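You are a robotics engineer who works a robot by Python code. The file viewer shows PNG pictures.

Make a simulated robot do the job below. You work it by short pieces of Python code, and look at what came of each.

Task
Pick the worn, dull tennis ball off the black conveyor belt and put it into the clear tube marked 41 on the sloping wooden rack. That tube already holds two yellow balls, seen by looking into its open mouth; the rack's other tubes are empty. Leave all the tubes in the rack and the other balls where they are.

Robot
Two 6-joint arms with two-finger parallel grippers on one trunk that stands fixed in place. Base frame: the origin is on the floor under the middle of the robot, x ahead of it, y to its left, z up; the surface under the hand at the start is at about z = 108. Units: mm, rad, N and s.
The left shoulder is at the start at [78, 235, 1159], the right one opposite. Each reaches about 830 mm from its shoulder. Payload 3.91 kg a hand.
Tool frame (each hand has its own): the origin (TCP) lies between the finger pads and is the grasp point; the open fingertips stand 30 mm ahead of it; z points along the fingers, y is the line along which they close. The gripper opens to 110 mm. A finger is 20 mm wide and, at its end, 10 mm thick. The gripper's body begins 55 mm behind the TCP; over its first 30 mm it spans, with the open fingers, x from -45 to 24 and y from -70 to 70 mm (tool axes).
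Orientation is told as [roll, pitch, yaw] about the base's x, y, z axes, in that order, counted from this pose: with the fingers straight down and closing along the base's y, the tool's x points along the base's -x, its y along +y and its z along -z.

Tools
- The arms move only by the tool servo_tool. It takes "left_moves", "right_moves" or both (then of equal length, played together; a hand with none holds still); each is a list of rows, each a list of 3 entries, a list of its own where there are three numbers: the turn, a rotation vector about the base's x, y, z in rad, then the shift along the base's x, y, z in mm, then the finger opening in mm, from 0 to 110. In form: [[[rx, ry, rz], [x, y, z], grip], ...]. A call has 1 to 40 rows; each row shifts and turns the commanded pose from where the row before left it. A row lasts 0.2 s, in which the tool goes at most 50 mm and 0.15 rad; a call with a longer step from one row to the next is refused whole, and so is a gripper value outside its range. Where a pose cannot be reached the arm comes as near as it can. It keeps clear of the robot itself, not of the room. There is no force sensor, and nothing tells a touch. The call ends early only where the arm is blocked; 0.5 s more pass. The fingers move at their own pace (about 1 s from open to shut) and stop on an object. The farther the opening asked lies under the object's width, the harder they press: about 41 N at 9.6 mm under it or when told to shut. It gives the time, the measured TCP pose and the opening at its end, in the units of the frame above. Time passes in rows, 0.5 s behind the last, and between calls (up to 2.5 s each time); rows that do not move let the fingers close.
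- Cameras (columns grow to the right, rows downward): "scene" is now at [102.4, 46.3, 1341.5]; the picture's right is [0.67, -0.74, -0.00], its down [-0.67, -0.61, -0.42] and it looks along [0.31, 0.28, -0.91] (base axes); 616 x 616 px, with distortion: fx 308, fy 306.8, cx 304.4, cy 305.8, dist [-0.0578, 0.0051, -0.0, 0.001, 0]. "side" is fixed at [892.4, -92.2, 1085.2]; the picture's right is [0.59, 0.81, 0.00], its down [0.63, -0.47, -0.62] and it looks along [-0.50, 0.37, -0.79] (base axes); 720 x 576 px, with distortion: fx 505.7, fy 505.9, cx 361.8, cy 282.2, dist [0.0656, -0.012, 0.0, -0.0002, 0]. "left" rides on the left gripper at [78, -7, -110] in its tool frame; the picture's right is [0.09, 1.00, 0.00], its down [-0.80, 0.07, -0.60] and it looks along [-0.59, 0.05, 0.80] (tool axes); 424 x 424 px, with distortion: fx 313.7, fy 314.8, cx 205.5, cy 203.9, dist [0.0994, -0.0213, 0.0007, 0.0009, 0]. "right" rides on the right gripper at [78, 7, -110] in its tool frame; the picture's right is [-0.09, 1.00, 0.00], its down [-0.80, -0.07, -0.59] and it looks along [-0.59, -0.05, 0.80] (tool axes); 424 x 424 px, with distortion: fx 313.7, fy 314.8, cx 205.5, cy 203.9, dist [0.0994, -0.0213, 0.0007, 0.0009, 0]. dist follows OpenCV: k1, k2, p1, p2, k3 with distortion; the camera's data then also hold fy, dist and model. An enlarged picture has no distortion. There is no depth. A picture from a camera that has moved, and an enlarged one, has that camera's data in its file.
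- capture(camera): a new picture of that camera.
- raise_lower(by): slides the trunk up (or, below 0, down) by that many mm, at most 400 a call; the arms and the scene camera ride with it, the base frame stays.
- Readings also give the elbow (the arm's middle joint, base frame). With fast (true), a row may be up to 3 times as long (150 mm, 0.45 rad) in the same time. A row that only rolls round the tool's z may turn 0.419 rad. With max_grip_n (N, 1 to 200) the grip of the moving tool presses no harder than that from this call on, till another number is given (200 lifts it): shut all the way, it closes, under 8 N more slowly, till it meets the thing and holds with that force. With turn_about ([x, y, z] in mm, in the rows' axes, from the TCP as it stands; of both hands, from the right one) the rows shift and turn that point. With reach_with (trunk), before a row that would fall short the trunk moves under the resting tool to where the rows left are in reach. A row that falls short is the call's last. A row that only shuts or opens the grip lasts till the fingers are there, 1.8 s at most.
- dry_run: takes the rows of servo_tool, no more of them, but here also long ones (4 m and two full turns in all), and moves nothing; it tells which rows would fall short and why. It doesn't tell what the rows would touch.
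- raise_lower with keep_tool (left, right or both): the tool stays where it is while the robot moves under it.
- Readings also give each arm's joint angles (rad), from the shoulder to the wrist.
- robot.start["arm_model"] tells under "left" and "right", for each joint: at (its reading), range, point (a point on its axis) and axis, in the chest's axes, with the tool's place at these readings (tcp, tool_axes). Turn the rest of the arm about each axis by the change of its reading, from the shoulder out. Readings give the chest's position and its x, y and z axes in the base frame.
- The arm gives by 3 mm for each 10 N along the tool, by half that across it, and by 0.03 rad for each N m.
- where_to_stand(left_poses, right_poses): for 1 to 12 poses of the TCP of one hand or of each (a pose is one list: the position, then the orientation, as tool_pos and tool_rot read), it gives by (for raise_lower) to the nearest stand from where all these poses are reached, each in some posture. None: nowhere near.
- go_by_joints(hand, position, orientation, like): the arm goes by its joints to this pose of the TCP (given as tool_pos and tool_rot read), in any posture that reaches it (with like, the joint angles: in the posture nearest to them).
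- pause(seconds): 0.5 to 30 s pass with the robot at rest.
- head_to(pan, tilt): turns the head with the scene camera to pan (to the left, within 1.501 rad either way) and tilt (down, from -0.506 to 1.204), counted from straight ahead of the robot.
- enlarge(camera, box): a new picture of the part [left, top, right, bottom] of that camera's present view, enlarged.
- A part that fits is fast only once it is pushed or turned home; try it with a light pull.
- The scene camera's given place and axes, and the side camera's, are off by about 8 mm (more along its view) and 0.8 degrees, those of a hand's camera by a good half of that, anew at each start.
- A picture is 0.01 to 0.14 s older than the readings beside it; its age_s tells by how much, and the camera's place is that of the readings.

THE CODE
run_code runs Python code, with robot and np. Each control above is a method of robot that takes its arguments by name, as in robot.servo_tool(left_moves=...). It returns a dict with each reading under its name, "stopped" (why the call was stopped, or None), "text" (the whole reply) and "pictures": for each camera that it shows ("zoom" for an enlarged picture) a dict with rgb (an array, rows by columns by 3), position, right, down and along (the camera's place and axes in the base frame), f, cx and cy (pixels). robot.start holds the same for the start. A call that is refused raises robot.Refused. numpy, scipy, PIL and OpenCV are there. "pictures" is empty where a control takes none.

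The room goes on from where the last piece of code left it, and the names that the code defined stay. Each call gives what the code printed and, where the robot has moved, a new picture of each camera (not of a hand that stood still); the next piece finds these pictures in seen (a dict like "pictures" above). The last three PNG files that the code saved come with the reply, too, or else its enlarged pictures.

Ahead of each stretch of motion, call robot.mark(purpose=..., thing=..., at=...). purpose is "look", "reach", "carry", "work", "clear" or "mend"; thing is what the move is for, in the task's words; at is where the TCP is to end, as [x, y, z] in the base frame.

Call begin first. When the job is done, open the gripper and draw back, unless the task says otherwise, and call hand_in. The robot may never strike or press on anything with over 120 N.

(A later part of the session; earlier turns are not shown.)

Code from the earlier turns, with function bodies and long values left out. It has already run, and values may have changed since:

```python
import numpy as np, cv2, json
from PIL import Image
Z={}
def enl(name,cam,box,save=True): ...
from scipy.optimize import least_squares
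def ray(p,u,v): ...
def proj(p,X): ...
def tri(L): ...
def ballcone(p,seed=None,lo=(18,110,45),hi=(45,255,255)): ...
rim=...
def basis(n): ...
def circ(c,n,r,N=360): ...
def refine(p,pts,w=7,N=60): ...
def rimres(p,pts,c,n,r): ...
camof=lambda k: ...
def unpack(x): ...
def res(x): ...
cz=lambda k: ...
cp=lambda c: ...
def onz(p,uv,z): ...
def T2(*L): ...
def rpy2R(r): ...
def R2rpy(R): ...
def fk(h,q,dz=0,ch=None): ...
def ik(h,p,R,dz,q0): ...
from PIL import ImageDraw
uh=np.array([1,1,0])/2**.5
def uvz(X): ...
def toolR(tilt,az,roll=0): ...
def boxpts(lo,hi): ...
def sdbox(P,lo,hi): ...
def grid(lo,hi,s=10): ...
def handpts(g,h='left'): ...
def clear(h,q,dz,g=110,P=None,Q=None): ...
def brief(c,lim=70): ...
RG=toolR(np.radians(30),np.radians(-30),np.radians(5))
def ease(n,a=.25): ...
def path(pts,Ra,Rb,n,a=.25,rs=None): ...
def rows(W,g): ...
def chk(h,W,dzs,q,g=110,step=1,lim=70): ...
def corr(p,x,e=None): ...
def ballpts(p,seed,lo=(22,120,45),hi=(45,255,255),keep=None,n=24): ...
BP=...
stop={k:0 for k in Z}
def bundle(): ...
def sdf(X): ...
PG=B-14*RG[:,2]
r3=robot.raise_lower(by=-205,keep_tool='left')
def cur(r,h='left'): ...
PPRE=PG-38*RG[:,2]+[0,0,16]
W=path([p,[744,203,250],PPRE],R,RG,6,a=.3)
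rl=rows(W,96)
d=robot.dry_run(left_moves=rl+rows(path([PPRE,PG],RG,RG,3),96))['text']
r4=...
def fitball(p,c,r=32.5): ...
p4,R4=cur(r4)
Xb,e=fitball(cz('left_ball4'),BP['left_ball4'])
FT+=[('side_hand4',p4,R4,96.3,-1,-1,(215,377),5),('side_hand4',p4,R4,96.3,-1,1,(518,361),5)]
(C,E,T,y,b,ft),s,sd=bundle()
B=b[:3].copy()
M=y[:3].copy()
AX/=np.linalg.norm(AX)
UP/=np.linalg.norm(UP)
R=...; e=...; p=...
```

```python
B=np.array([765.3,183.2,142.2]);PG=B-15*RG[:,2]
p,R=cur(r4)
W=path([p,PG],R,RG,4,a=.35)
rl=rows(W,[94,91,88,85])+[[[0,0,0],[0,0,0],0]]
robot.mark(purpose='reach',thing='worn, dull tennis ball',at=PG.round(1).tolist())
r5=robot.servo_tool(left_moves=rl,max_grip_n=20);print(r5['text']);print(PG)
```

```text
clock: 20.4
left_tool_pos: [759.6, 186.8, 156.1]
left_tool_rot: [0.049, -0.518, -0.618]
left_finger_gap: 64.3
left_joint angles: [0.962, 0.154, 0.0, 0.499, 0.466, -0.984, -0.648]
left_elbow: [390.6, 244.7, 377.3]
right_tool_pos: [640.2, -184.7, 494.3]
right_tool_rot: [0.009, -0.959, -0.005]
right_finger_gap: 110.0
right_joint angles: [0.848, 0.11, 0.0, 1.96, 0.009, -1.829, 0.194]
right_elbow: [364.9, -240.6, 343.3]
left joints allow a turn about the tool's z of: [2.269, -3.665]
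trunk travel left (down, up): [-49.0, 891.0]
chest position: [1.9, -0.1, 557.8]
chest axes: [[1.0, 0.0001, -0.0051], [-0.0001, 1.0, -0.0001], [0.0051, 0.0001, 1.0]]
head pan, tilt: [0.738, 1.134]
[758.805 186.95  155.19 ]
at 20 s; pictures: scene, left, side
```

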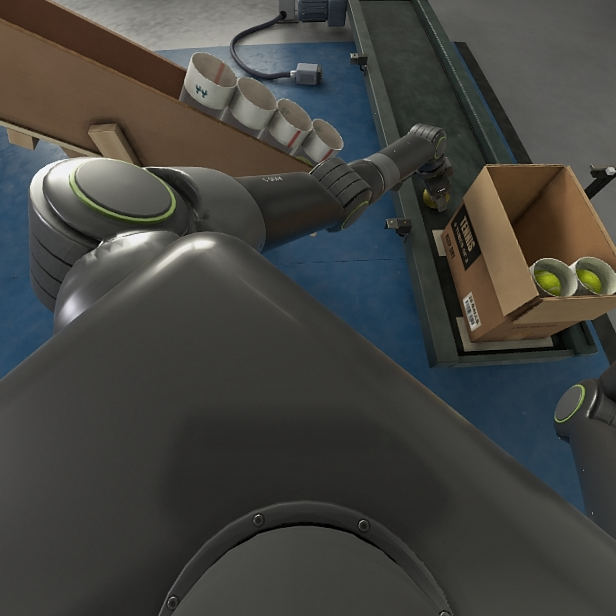

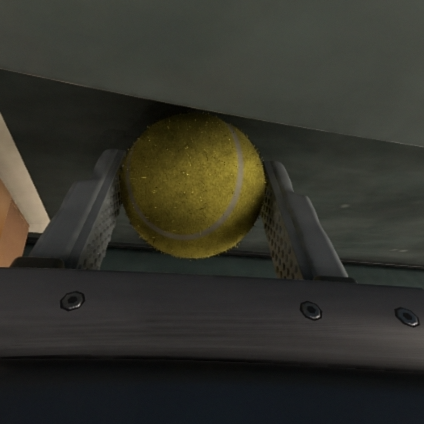

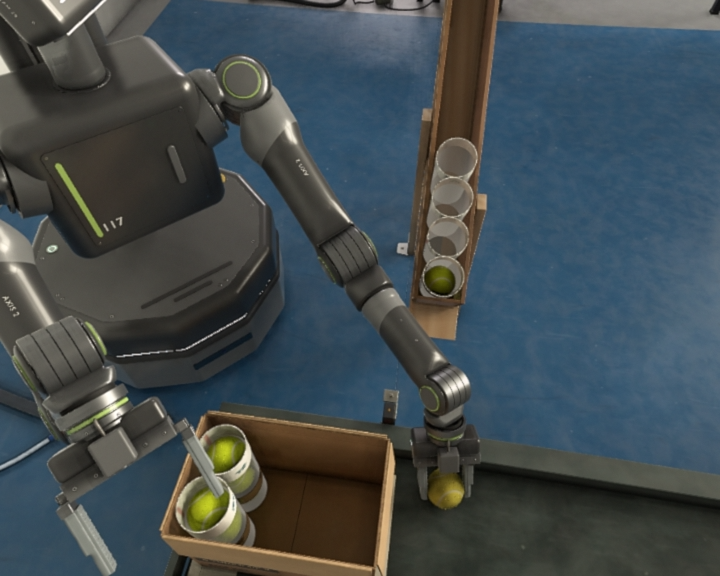

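```python
S5=dict(seen)
p5,R5=cur(r5);q=np.array(r5['left_joint angles'])
ds=np.linspace(0,320,9)
q=chk('left',[(p5+[0,0,d],R5) for d in ds],-605+ds,q,65)
RP=toolR(np.radians(-20),np.radians(-45),0)
PP=M+19*AX-14*RP[:,2];PA=PP+42*AX
W=path([p5+[0,0,320],PA+55*AX,PA],R5,RP,11)
q=chk('left',W,-285,q,65,step=2)
q=chk('left',path([PA,PP],RP,RP,3),-285,q,65)
robot.mark(purpose='carry',thing='worn, dull tennis ball',at=(p5+[0,0,320]).round(1).tolist())
```

```text
left [760. 187. 156.] -605 e 0.0 [ 0.97  0.15  0.    0.48  0.47 -0.98 -0.65] [393. 245. 379.] {'box': (53, 28), 'rail': (54, 20), 'belt': (92, 10), 'sensor': (73, 47), 'rack': (46, 139), 'tubes': (43, 154), 'floor': (145, 63)}
left [760. 187. 196.] -565 e 0.0 [ 0.97  0.15  0.    0.48  0.47 -0.98 -0.65] [393. 245. 419.] {'box': (53, 28), 'rail': (94, 44), 'belt': (132, 50), 'sensor': (99, 67), 'tubes': (50, 132)}
left [760. 187. 236.] -525 e 0.0 [ 0.97  0.15  0.    0.48  0.47 -0.98 -0.65] [393. 245. 459.] {'box': (53, 28), 'rail': (134, 69), 'tubes': (69, 114)}
left [760. 187. 276.] -485 e 0.0 [ 0.97  0.15  0.    0.48  0.47 -0.98 -0.65] [393. 245. 499.] {'box': (57, 29)}
left [760. 187. 316.] -445 e 0.0 [ 0.97  0.15  0.    0.48  0.47 -0.98 -0.65] [393. 245. 539.] {'box': (76, 40)}
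left [760. 187. 356.] -405 e 0.0 [ 0.97  0.15  0.    0.48  0.47 -0.98 -0.65] [393. 245. 579.] {'box': (103, 44)}
left [760. 187. 396.] -365 e 0.0 [ 0.97  0.15  0.    0.48  0.47 -0.98 -0.65] [393. 245. 619.] {'box': (136, 60)}
left [760. 187. 436.] -325 e 0.0 [ 0.97  0.15  0.    0.48  0.47 -0.98 -0.65] [393. 245. 659.] {}
left [760. 187. 476.] -285 e 0.0 [ 0.97  0.15  0.    0.48  0.47 -0.98 -0.65] [393. 245. 699.] {}
left [760. 187. 476.] -285 e 0.0 [ 0.97  0.15  0.    0.48  0.47 -0.98 -0.65] [393. 245. 699.] {}
left [735. 204. 475.] -285 e 0.0 [ 0.9   0.17  0.    0.65  0.4  -1.16 -0.61] [378. 256. 677.] {}
left [687. 238. 471.] -285 e 0.0 [ 0.8   0.19  0.    0.86  0.3  -1.43 -0.61] [356. 271. 652.] {}
left [637. 273. 464.] -285 e 0.0 [ 0.72  0.21  0.    0.99  0.21 -1.66 -0.65] [337. 283. 633.] {}
left [588. 308. 451.] -285 e 0.0 [ 0.65  0.23  0.    1.07  0.11 -1.82 -0.72] [318. 293. 617.] {}
left [554. 335. 429.] -285 e 0.0 [ 0.61  0.23  0.    1.05  0.01 -1.87 -0.79] [305. 297. 607.] {'tubes': (142, 52)}
left [549. 339. 422.] -285 e 0.0 [ 0.6   0.23  0.    1.02 -0.02 -1.87 -0.8 ] [304. 296. 607.] {'tubes': (133, 43)}
left [549. 339. 422.] -285 e 0.0 [ 0.6   0.23  0.    1.02 -0.02 -1.87 -0.8 ] [304. 296. 607.] {'tubes': (133, 43)}
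left [544. 345. 412.] -285 e 0.0 [ 0.59  0.23  0.    1.01 -0.01 -1.84 -0.81] [300. 298. 604.] {'tubes': (121, 30)}
left [537. 351. 398.] -285 e 0.0 [ 0.57  0.24  0.    0.99 -0.01 -1.8  -0.81] [294. 301. 600.] {'rack': (152, 62), 'tubes': (104, 14)}
left [532. 356. 388.] -285 e 0.0 [ 0.55  0.24  0.    0.98 -0.01 -1.77 -0.81] [289. 304. 597.] {'rack': (139, 49), 'tubes': (91, 1)}
at 20 s; pictures: none, as the robot has not moved
```

```python
r6=robot.raise_lower(by=320);print(r6['text'])
enl('left_ball6','left',[105,95,285,275]);stop['left_ball6']=6
```

```text
clock: 24.9
left_tool_pos: [761.4, 186.2, 474.2]
left_tool_rot: [0.049, -0.519, -0.618]
left_finger_gap: 64.3
left_joint angles: [0.949, 0.154, 0.0, 0.525, 0.461, -0.997, -0.639]
left_elbow: [389.2, 247.7, 693.3]
right_tool_pos: [640.5, -184.3, 814.1]
right_tool_rot: [0.009, -0.959, -0.005]
right_finger_gap: 110.0
right_joint angles: [0.85, 0.112, 0.0, 1.963, 0.009, -1.836, 0.194]
right_elbow: [369.0, -241.7, 657.9]
trunk travel left (down, up): [-369.0, 571.0]
chest position: [4.5, -0.5, 877.8]
chest axes: [[1.0, 0.0, -0.0053], [0.0, 1.0, -0.0002], [0.0053, 0.0002, 1.0]]
head pan, tilt: [0.738, 1.134]
at 25 s; pictures: scene, right, left, side, 087_zoom.png
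```

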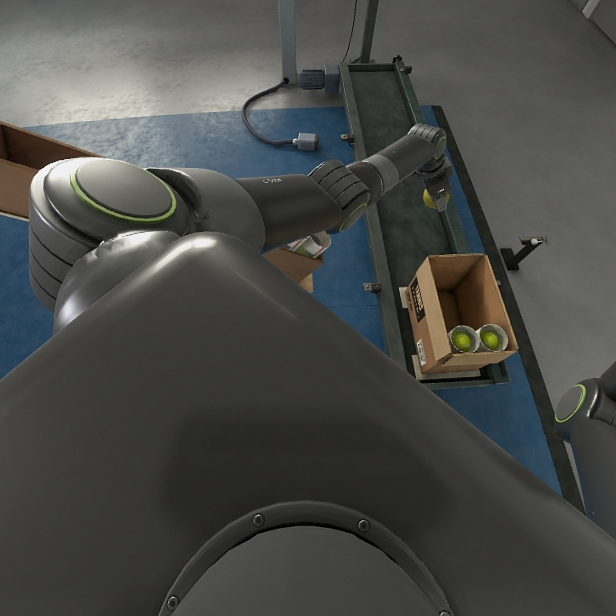

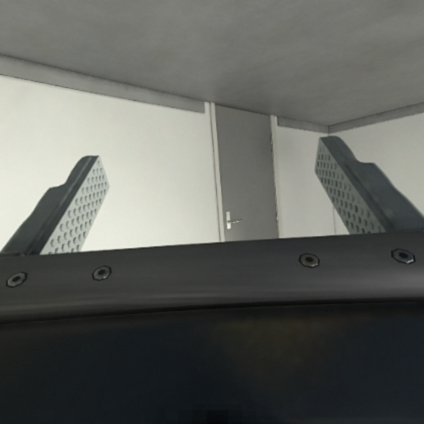

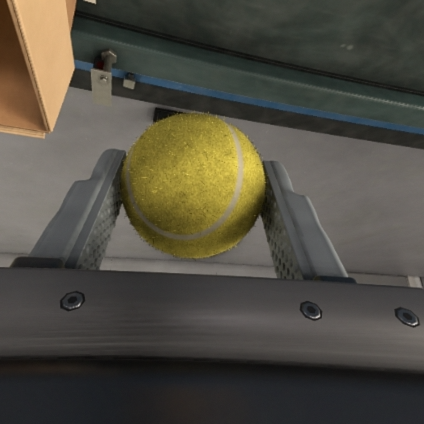

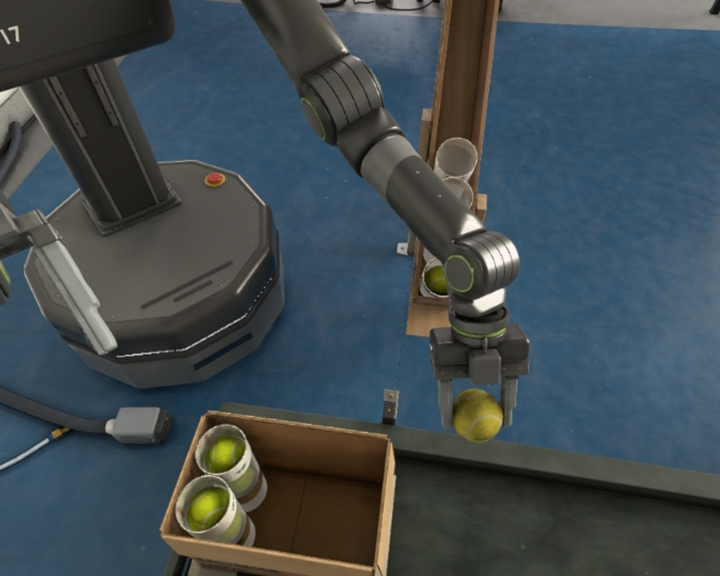

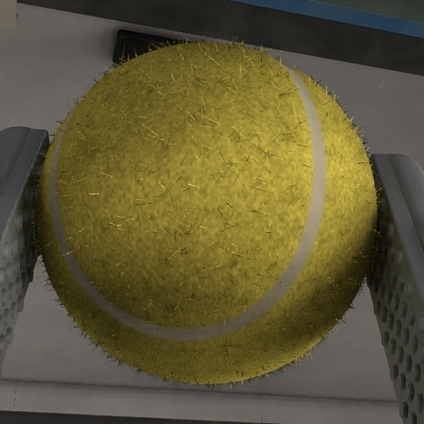

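```python
S6=dict(seen)
p6,R6=cur(r6)
c=ballpts(Z['left_ball6'],(210,210),lo=(18,110,30),keep=lambda c:(c[:,0]>55)&(c[:,0]<360))
B_=B;B=p6+15*R6[:,2]
Xb,e=fitball(cz('left_ball6'),c,32.57);bt=R6.T@(Xb-p6);print('ball in tool',bt,e)
B=B_
bt=np.array([bt[0],0,np.clip(bt[2],12,17)])
PP=M+22*AX-RP@bt;PA=PP+40*AX
W=path([p6,PA+50*AX,PA],R6,RP,10)
rl=rows(W,0);print(max(np.linalg.norm(r[1]) for r in rl),max(np.linalg.norm(r[0]) for r in rl))
d=robot.dry_run(left_moves=rl+rows(path([PA,PP],RP,RP,3),0))['text'];print(d)
if d.startswith('every row') and abs(bt[0])<5:
    robot.mark(purpose='carry',thing='worn, dull tennis ball',at=PP.round(1).tolist())
    r7=robot.servo_tool(left_moves=rl);print(r7['text']);print(PA,R2rpy(RP))
```

```text
ball in tool [ 1.041 -2.441 17.097] 0.27745986234653436
33.36318625443728 0.10999519465782691
every row is in reach
clock: 27.3
left_tool_pos: [548.4, 338.0, 428.4]
left_tool_rot: [-0.003, 0.35, -0.787]
left_finger_gap: 64.3
left_joint angles: [0.592, 0.229, 0.0, 1.058, -0.017, -1.892, -0.806]
left_elbow: [301.5, 297.5, 604.0]
right_tool_pos: [640.5, -184.0, 814.5]
right_tool_rot: [0.009, -0.959, -0.005]
right_finger_gap: 110.0
right_joint angles: [0.852, 0.112, 0.0, 1.962, 0.01, -1.836, 0.195]
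right_elbow: [366.1, -241.0, 657.7]
left joints allow a turn about the tool's z of: [2.094, -3.665]
trunk travel left (down, up): [-369.0, 571.0]
chest position: [4.0, -0.1, 877.7]
chest axes: [[1.0, 0.0, -0.0047], [0.0, 1.0, -0.0005], [0.0047, 0.0005, 1.0]]
head pan, tilt: [0.738, 1.134]
[550.92  337.674 425.647] [-0.     0.349 -0.785]
at 27 s; pictures: scene, left, side
```

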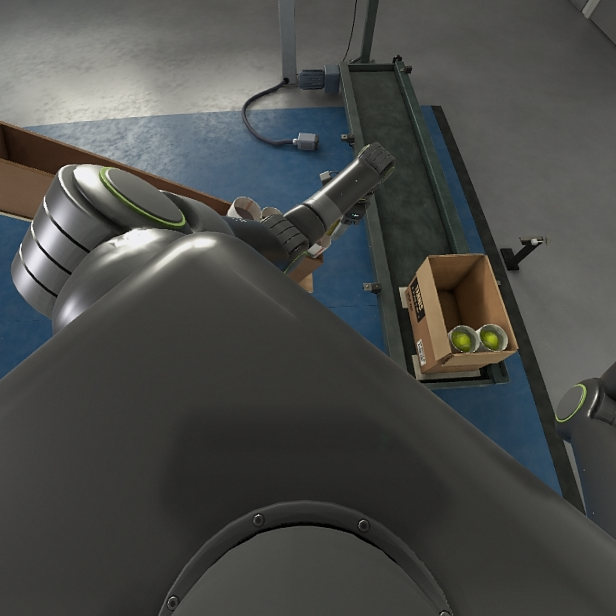

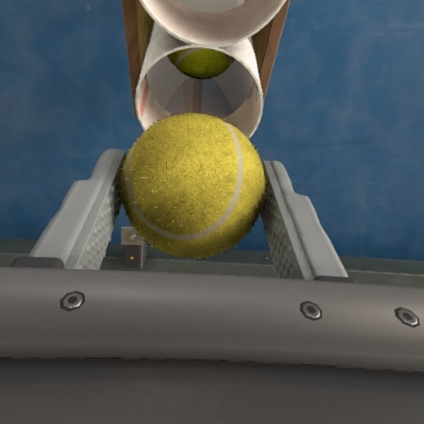

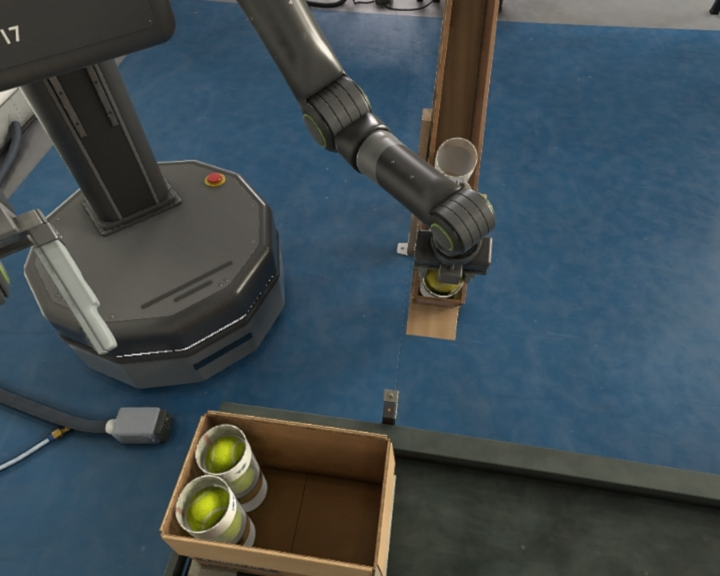

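```python
S7=dict(seen)
enl('left_t7','left',[115,15,285,185]);enl('left_ball7','left',[105,95,285,275]);enl('side_t7','side',[405,235,495,315])
for k in('left_t7','left_ball7','side_t7'):stop[k]=7
p7,R7=cur(r7)
for k in('left_t7','side_t7'):
    p=cz(k);im=Image.fromarray(p['rgb']).resize((p['rgb'].shape[1]*2,p['rgb'].shape[0]*2));dr=ImageDraw.Draw(im)
    for u,v in (proj(p,circ(M,AX,36.65,36))+.5)*2:dr.ellipse([u-2,v-2,u+2,v+2],fill='red')
    Xb=p7+R7@bt;dv=Xb-p['position'];D=np.linalg.norm(dv);r=32.57
    for u,v in (proj(p,circ(Xb-dv/D*r*r/D,dv,r*np.sqrt(1-r*r/D/D),36))+.5)*2:dr.ellipse([u-2,v-2,u+2,v+2],fill='blue')
    im.save(k+'.png')
```

```text
at 27 s; pictures: left_t7.png, side_t7.png
```

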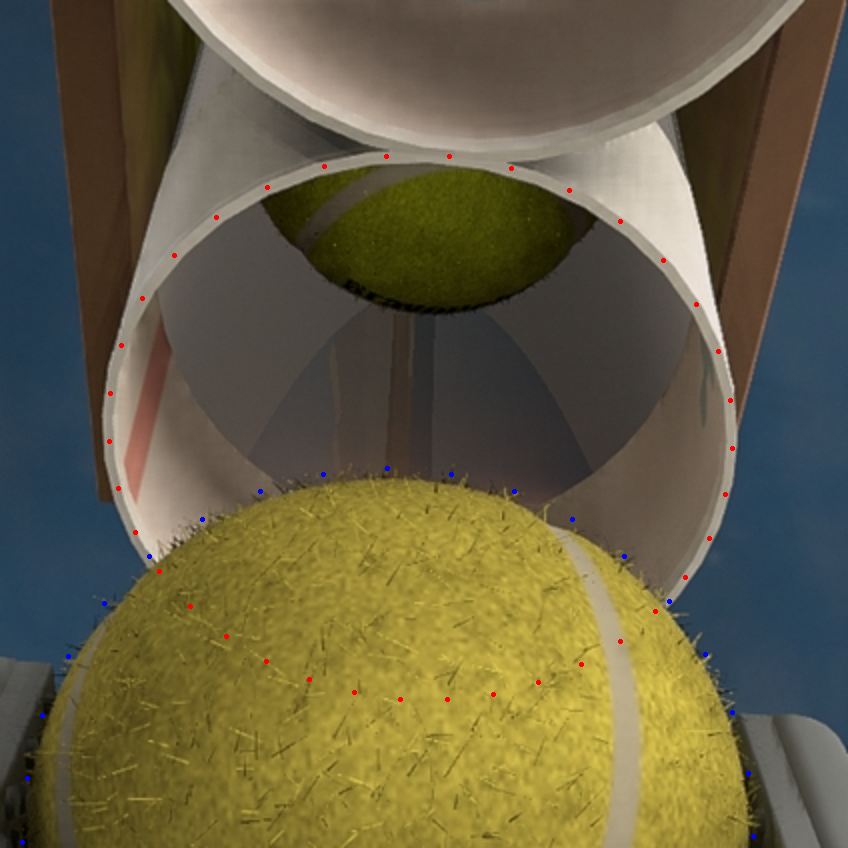

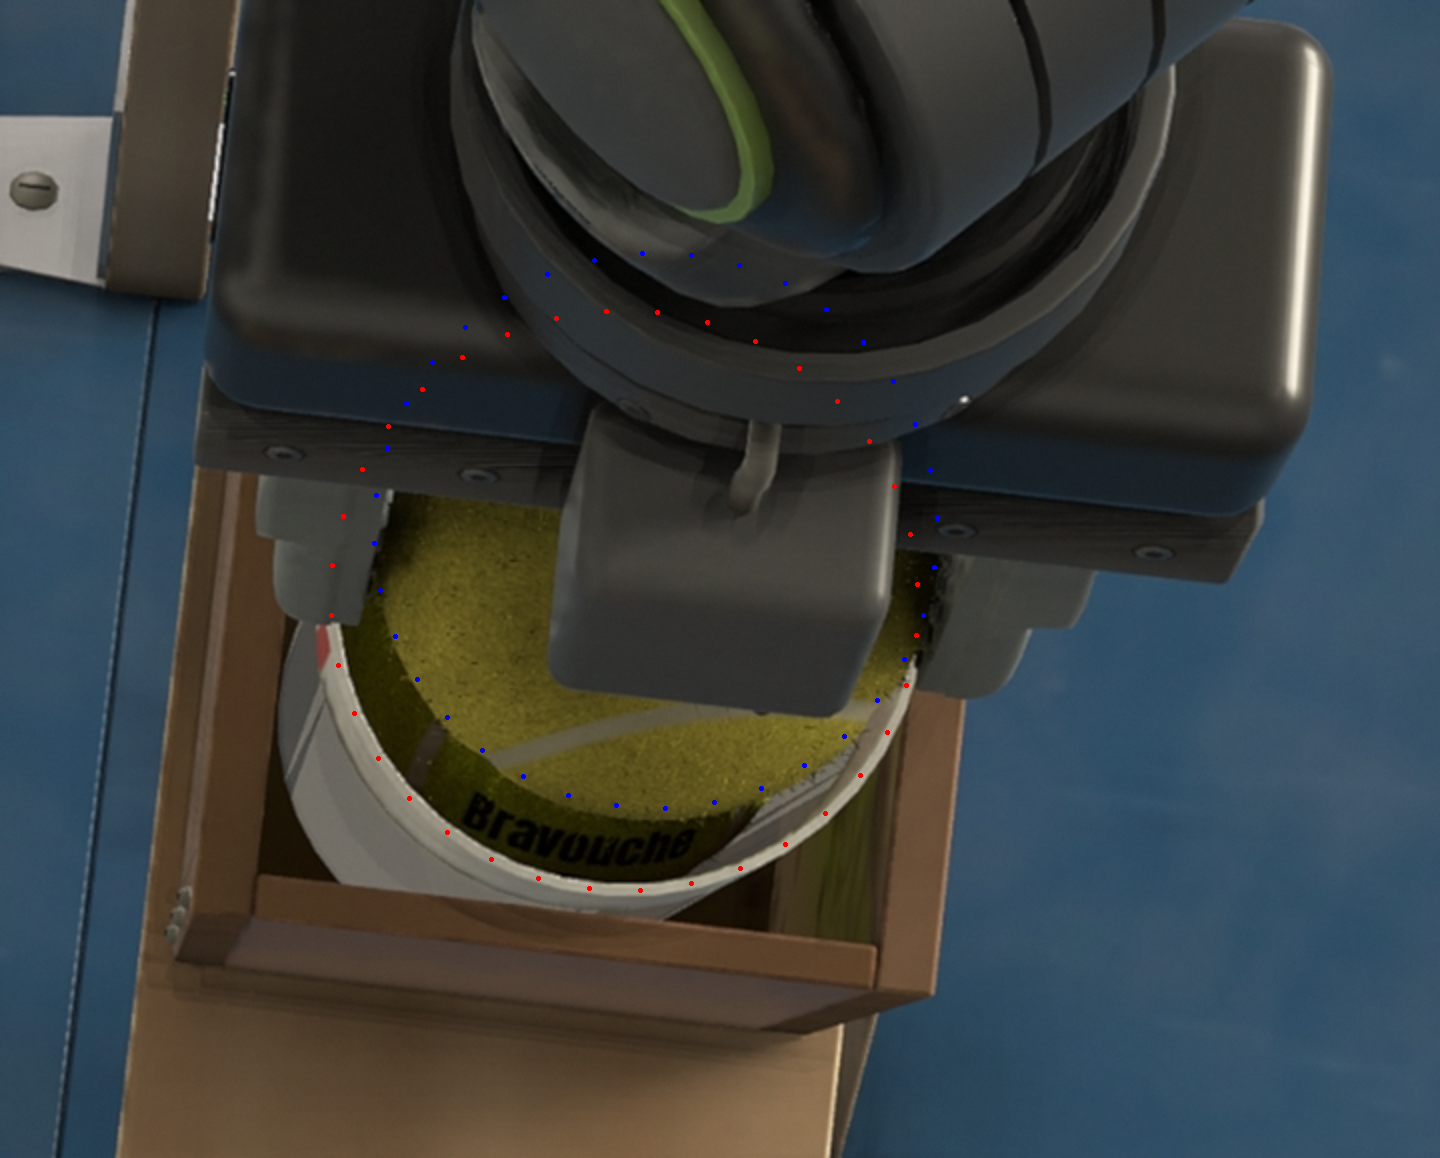

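```python
bt=np.array([0,0,16.5]);PP=M+20*AX-RP@bt
W=path([p7,PP],R7,RP,4,a=.35)
robot.mark(purpose='carry',thing='worn, dull tennis ball',at=PP.round(1).tolist())
r8=robot.servo_tool(left_moves=rows(W,0));print(r8['text'])
p8,R8=cur(r8);d=p8+R8@bt-M;print('ball rel. mouth (u, upslope, axis)',d@uh,d@UP,d@AX)
enl('side_t8','side',[405,235,495,315]);enl('left_t8','left',[90,60,310,280])
```

```text
clock: 28.3
left_tool_pos: [534.1, 355.3, 390.2]
left_tool_rot: [0.003, 0.351, -0.787]
left_finger_gap: 64.3
left_joint angles: [0.545, 0.241, 0.0, 0.998, -0.012, -1.78, -0.812]
left_elbow: [286.8, 301.9, 595.8]
right_tool_pos: [640.5, -183.9, 814.5]
right_tool_rot: [0.009, -0.959, -0.005]
right_finger_gap: 110.0
right_joint angles: [0.852, 0.112, 0.0, 1.962, 0.01, -1.836, 0.195]
right_elbow: [366.1, -241.0, 657.7]
left joints allow a turn about the tool's z of: [2.094, -3.665]
trunk travel left (down, up): [-369.0, 571.0]
chest position: [4.0, -0.0, 877.7]
chest axes: [[1.0, 0.0, -0.0047], [0.0, 1.0, -0.0007], [0.0047, 0.0007, 1.0]]
head pan, tilt: [0.738, 1.134]
ball rel. mouth (u, upslope, axis) 0.6543995361909296 -0.7524334980986374 19.726125351116337
at 28 s; pictures: scene, left, side, 096_zoom.png, 097_zoom.png
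```

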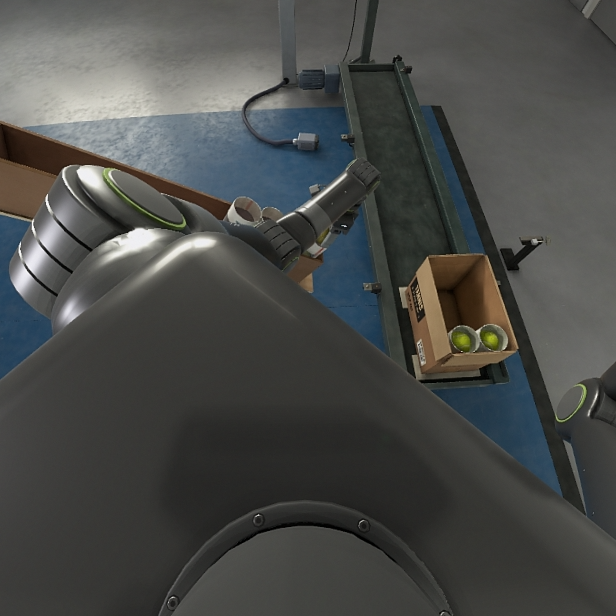

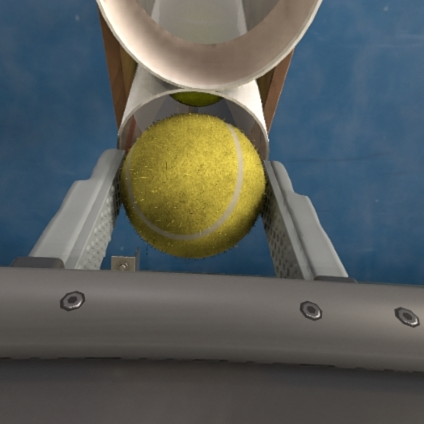

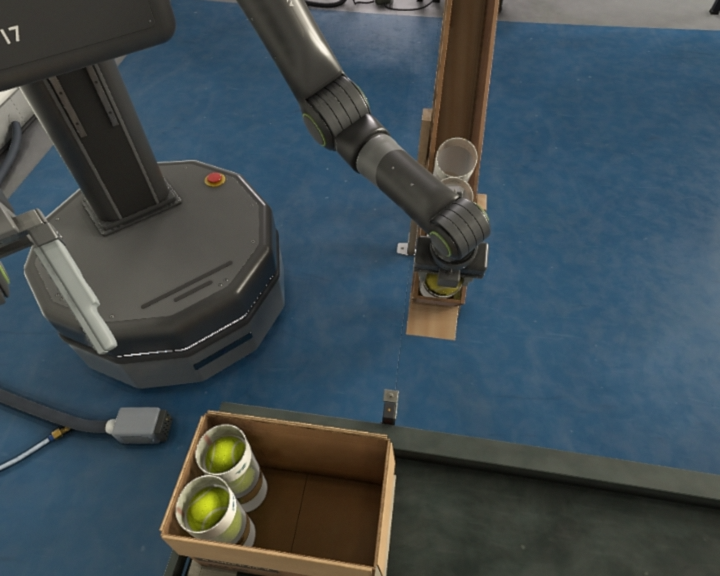

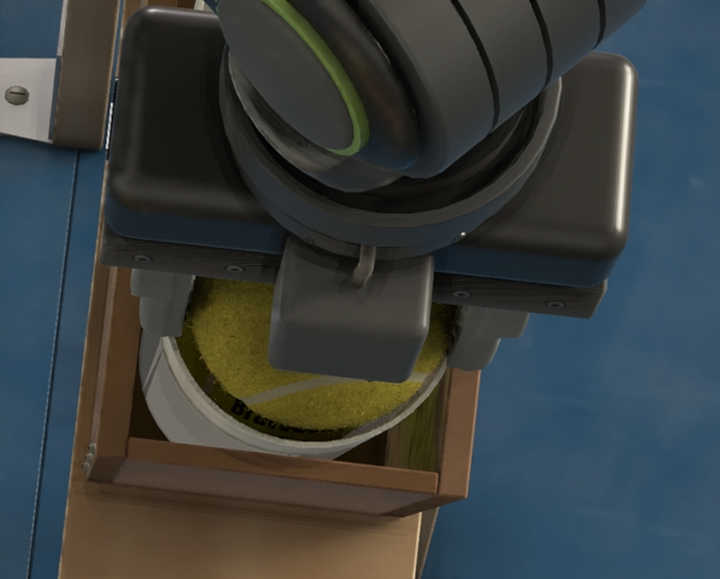

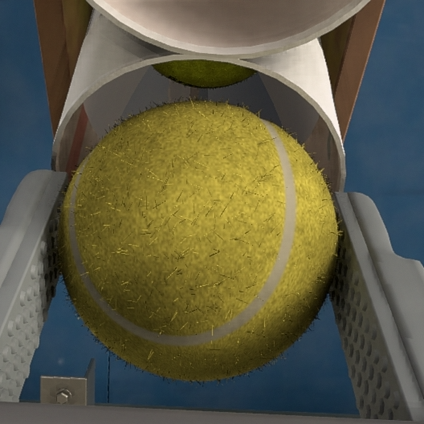

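```python
robot.mark(purpose='clear',thing='worn, dull tennis ball',at=p8.round(1).tolist())
r9=robot.servo_tool(left_moves=[[[0,0,0],[0,0,0],82]]);print(r9['text'])
enl('left_t9','left',[90,60,310,280])
```

```text
clock: 29.3
left_tool_pos: [534.0, 354.8, 390.6]
left_tool_rot: [0.003, 0.351, -0.787]
left_finger_gap: 82.5
left_joint angles: [0.545, 0.241, 0.0, 1.0, -0.012, -1.784, -0.812]
left_elbow: [291.0, 302.4, 592.2]
right_tool_pos: [640.5, -184.0, 814.5]
right_tool_rot: [0.009, -0.959, -0.005]
right_finger_gap: 110.0
right_joint angles: [0.852, 0.112, 0.0, 1.962, 0.01, -1.836, 0.195]
right_elbow: [366.1, -241.0, 657.7]
left joints allow a turn about the tool's z of: [2.094, -3.665]
trunk travel left (down, up): [-369.0, 571.0]
chest position: [4.4, 0.5, 876.7]
chest axes: [[1.0, 0.0, -0.0046], [0.0, 1.0, -0.0005], [0.0046, 0.0005, 1.0]]
head pan, tilt: [0.738, 1.134]
at 29 s; pictures: scene, left, side, 100_zoom.png
```

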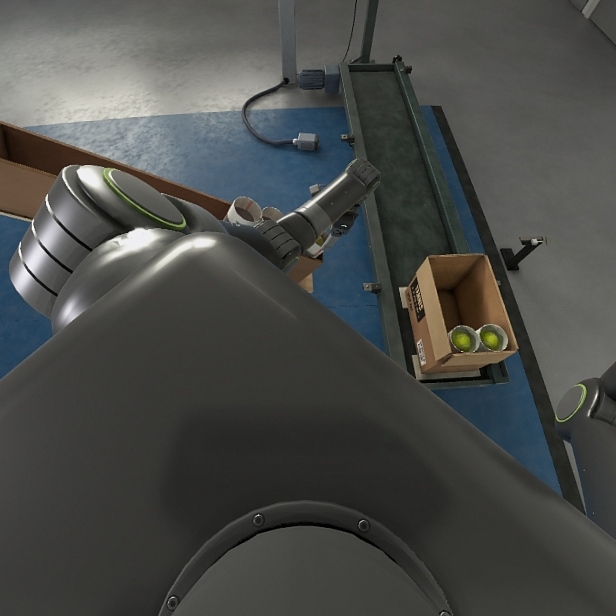

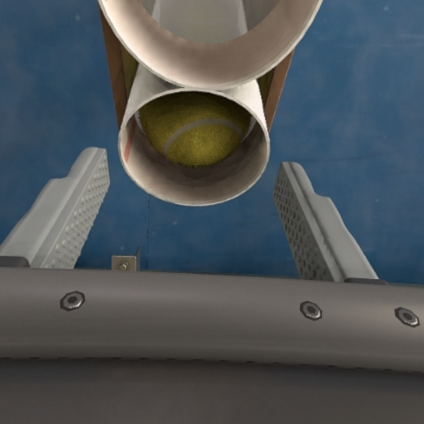

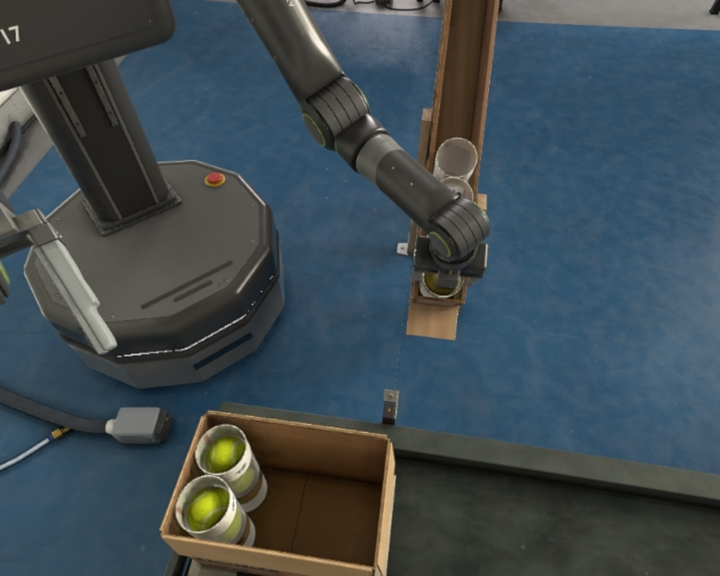

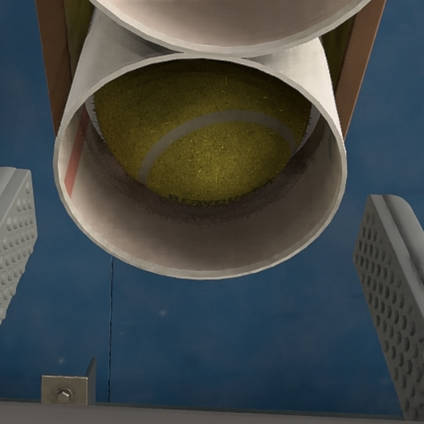

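```python
p9,R9=cur(r9)
PE=np.array([615,265,500.]);RE=toolR(np.radians(5),np.radians(-40),0)
W=path([p9,p9+80*AX,PE],R9,RE,7,a=.3)
chk('left',W,-285,np.array(r9['left_joint angles']),110)
rl=rows(W,[82,88,96,104,110,110,110])
d=robot.dry_run(left_moves=rl)['text'];print(d)
if d.startswith('every row'):
    robot.mark(purpose='clear',thing='clear tube marked 41',at=PE.tolist())
    r10=robot.servo_tool(left_moves=rl);print(r10['text'])
    enl('side_end','side',[380,110,540,350]);enl('scene_end','scene',[225,175,355,305])
```

```text
left [534. 355. 391.] -285 e 0.0 [ 0.56  0.24  0.    0.98 -0.01 -1.78 -0.81] [291. 302. 598.] {'rack': (143, 53), 'tubes': (95, 19)}
left [539. 350. 400.] -285 e 0.0 [ 0.56  0.24  0.    1.02  0.01 -1.8  -0.8 ] [291. 304. 598.] {'rack': (154, 64), 'tubes': (106, 24)}
left [549. 339. 419.] -285 e 0.0 [ 0.56  0.25  0.    1.09  0.07 -1.83 -0.78] [292. 306. 600.] {'tubes': (128, 44)}
left [564. 324. 442.] -285 e 0.0 [ 0.58  0.26  0.    1.15  0.13 -1.85 -0.74] [297. 306. 604.] {}
left [579. 307. 462.] -285 e 0.0 [ 0.6   0.25  0.    1.19  0.2  -1.85 -0.7 ] [304. 305. 608.] {}
left [595. 288. 481.] -285 e 0.0 [ 0.63  0.25  0.    1.22  0.25 -1.84 -0.65] [311. 301. 614.] {}
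left [609. 272. 494.] -285 e 0.0 [ 0.65  0.24  0.    1.23  0.29 -1.82 -0.61] [318. 297. 618.] {}
left [615. 265. 500.] -285 e 0.0 [ 0.66  0.24  0.    1.23  0.3  -1.81 -0.6 ] [321. 295. 620.] {}
every row is in reach
clock: 31.1
left_tool_pos: [614.6, 266.2, 499.3]
left_tool_rot: [-0.002, -0.088, -0.696]
left_finger_gap: 109.6
left_joint angles: [0.649, 0.239, 0.0, 1.246, 0.307, -1.81, -0.595]
left_elbow: [317.7, 294.2, 616.8]
right_tool_pos: [640.5, -184.0, 814.5]
right_tool_rot: [0.009, -0.959, -0.005]
right_finger_gap: 110.0
right_joint angles: [0.852, 0.112, 0.0, 1.962, 0.01, -1.836, 0.195]
right_elbow: [366.1, -241.0, 657.7]
left joints allow a turn about the tool's z of: [2.269, -3.491]
trunk travel left (down, up): [-369.0, 571.0]
chest position: [4.6, 0.3, 876.7]
chest axes: [[1.0, 0.0, -0.0048], [0.0, 1.0, -0.0004], [0.0048, 0.0004, 1.0]]
head pan, tilt: [0.738, 1.134]
at 31 s; pictures: scene, left, side, 104_zoom.png, 105_zoom.png
```

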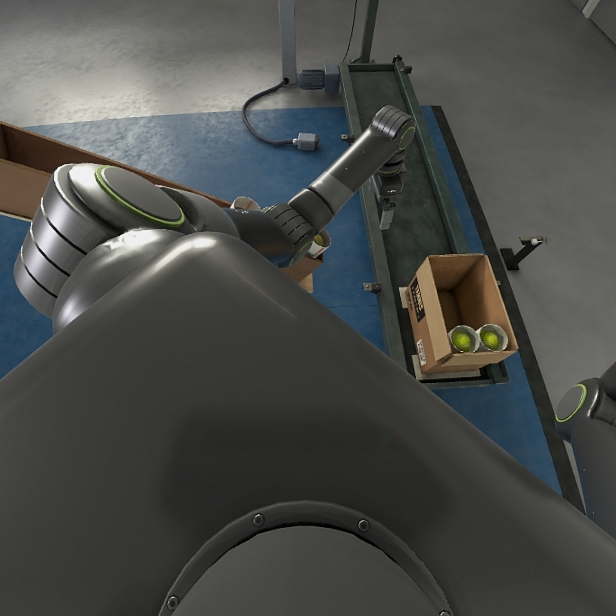

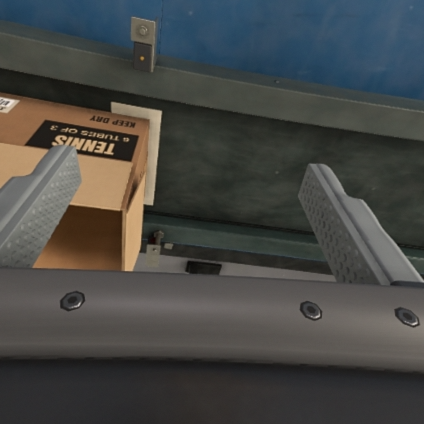

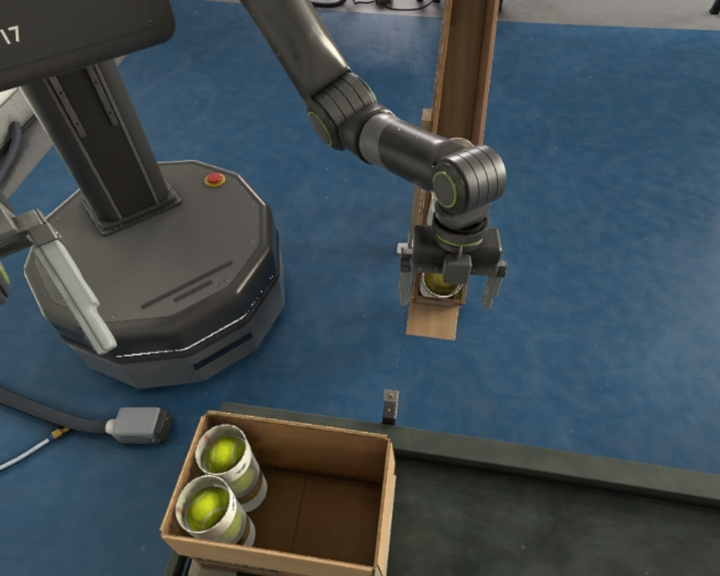

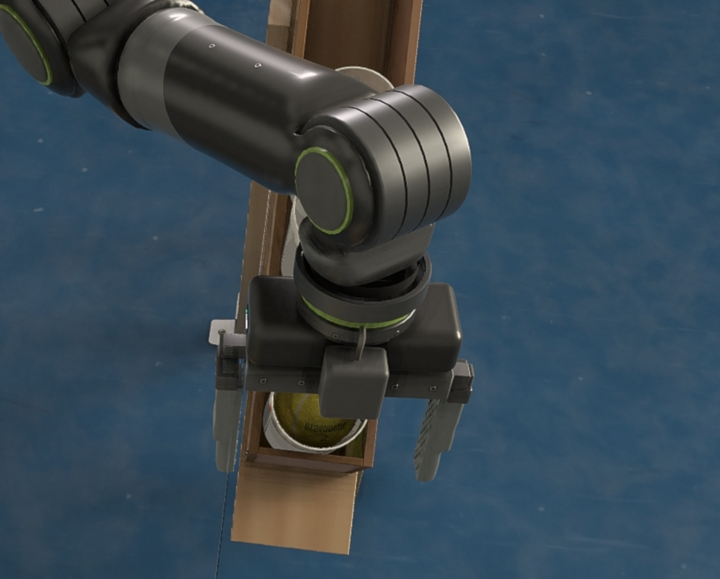

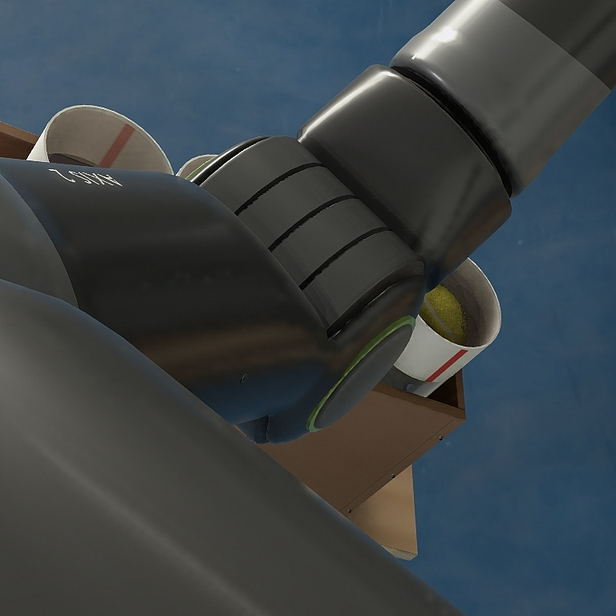

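Request:
hand_in()

```text
Handed in.
```

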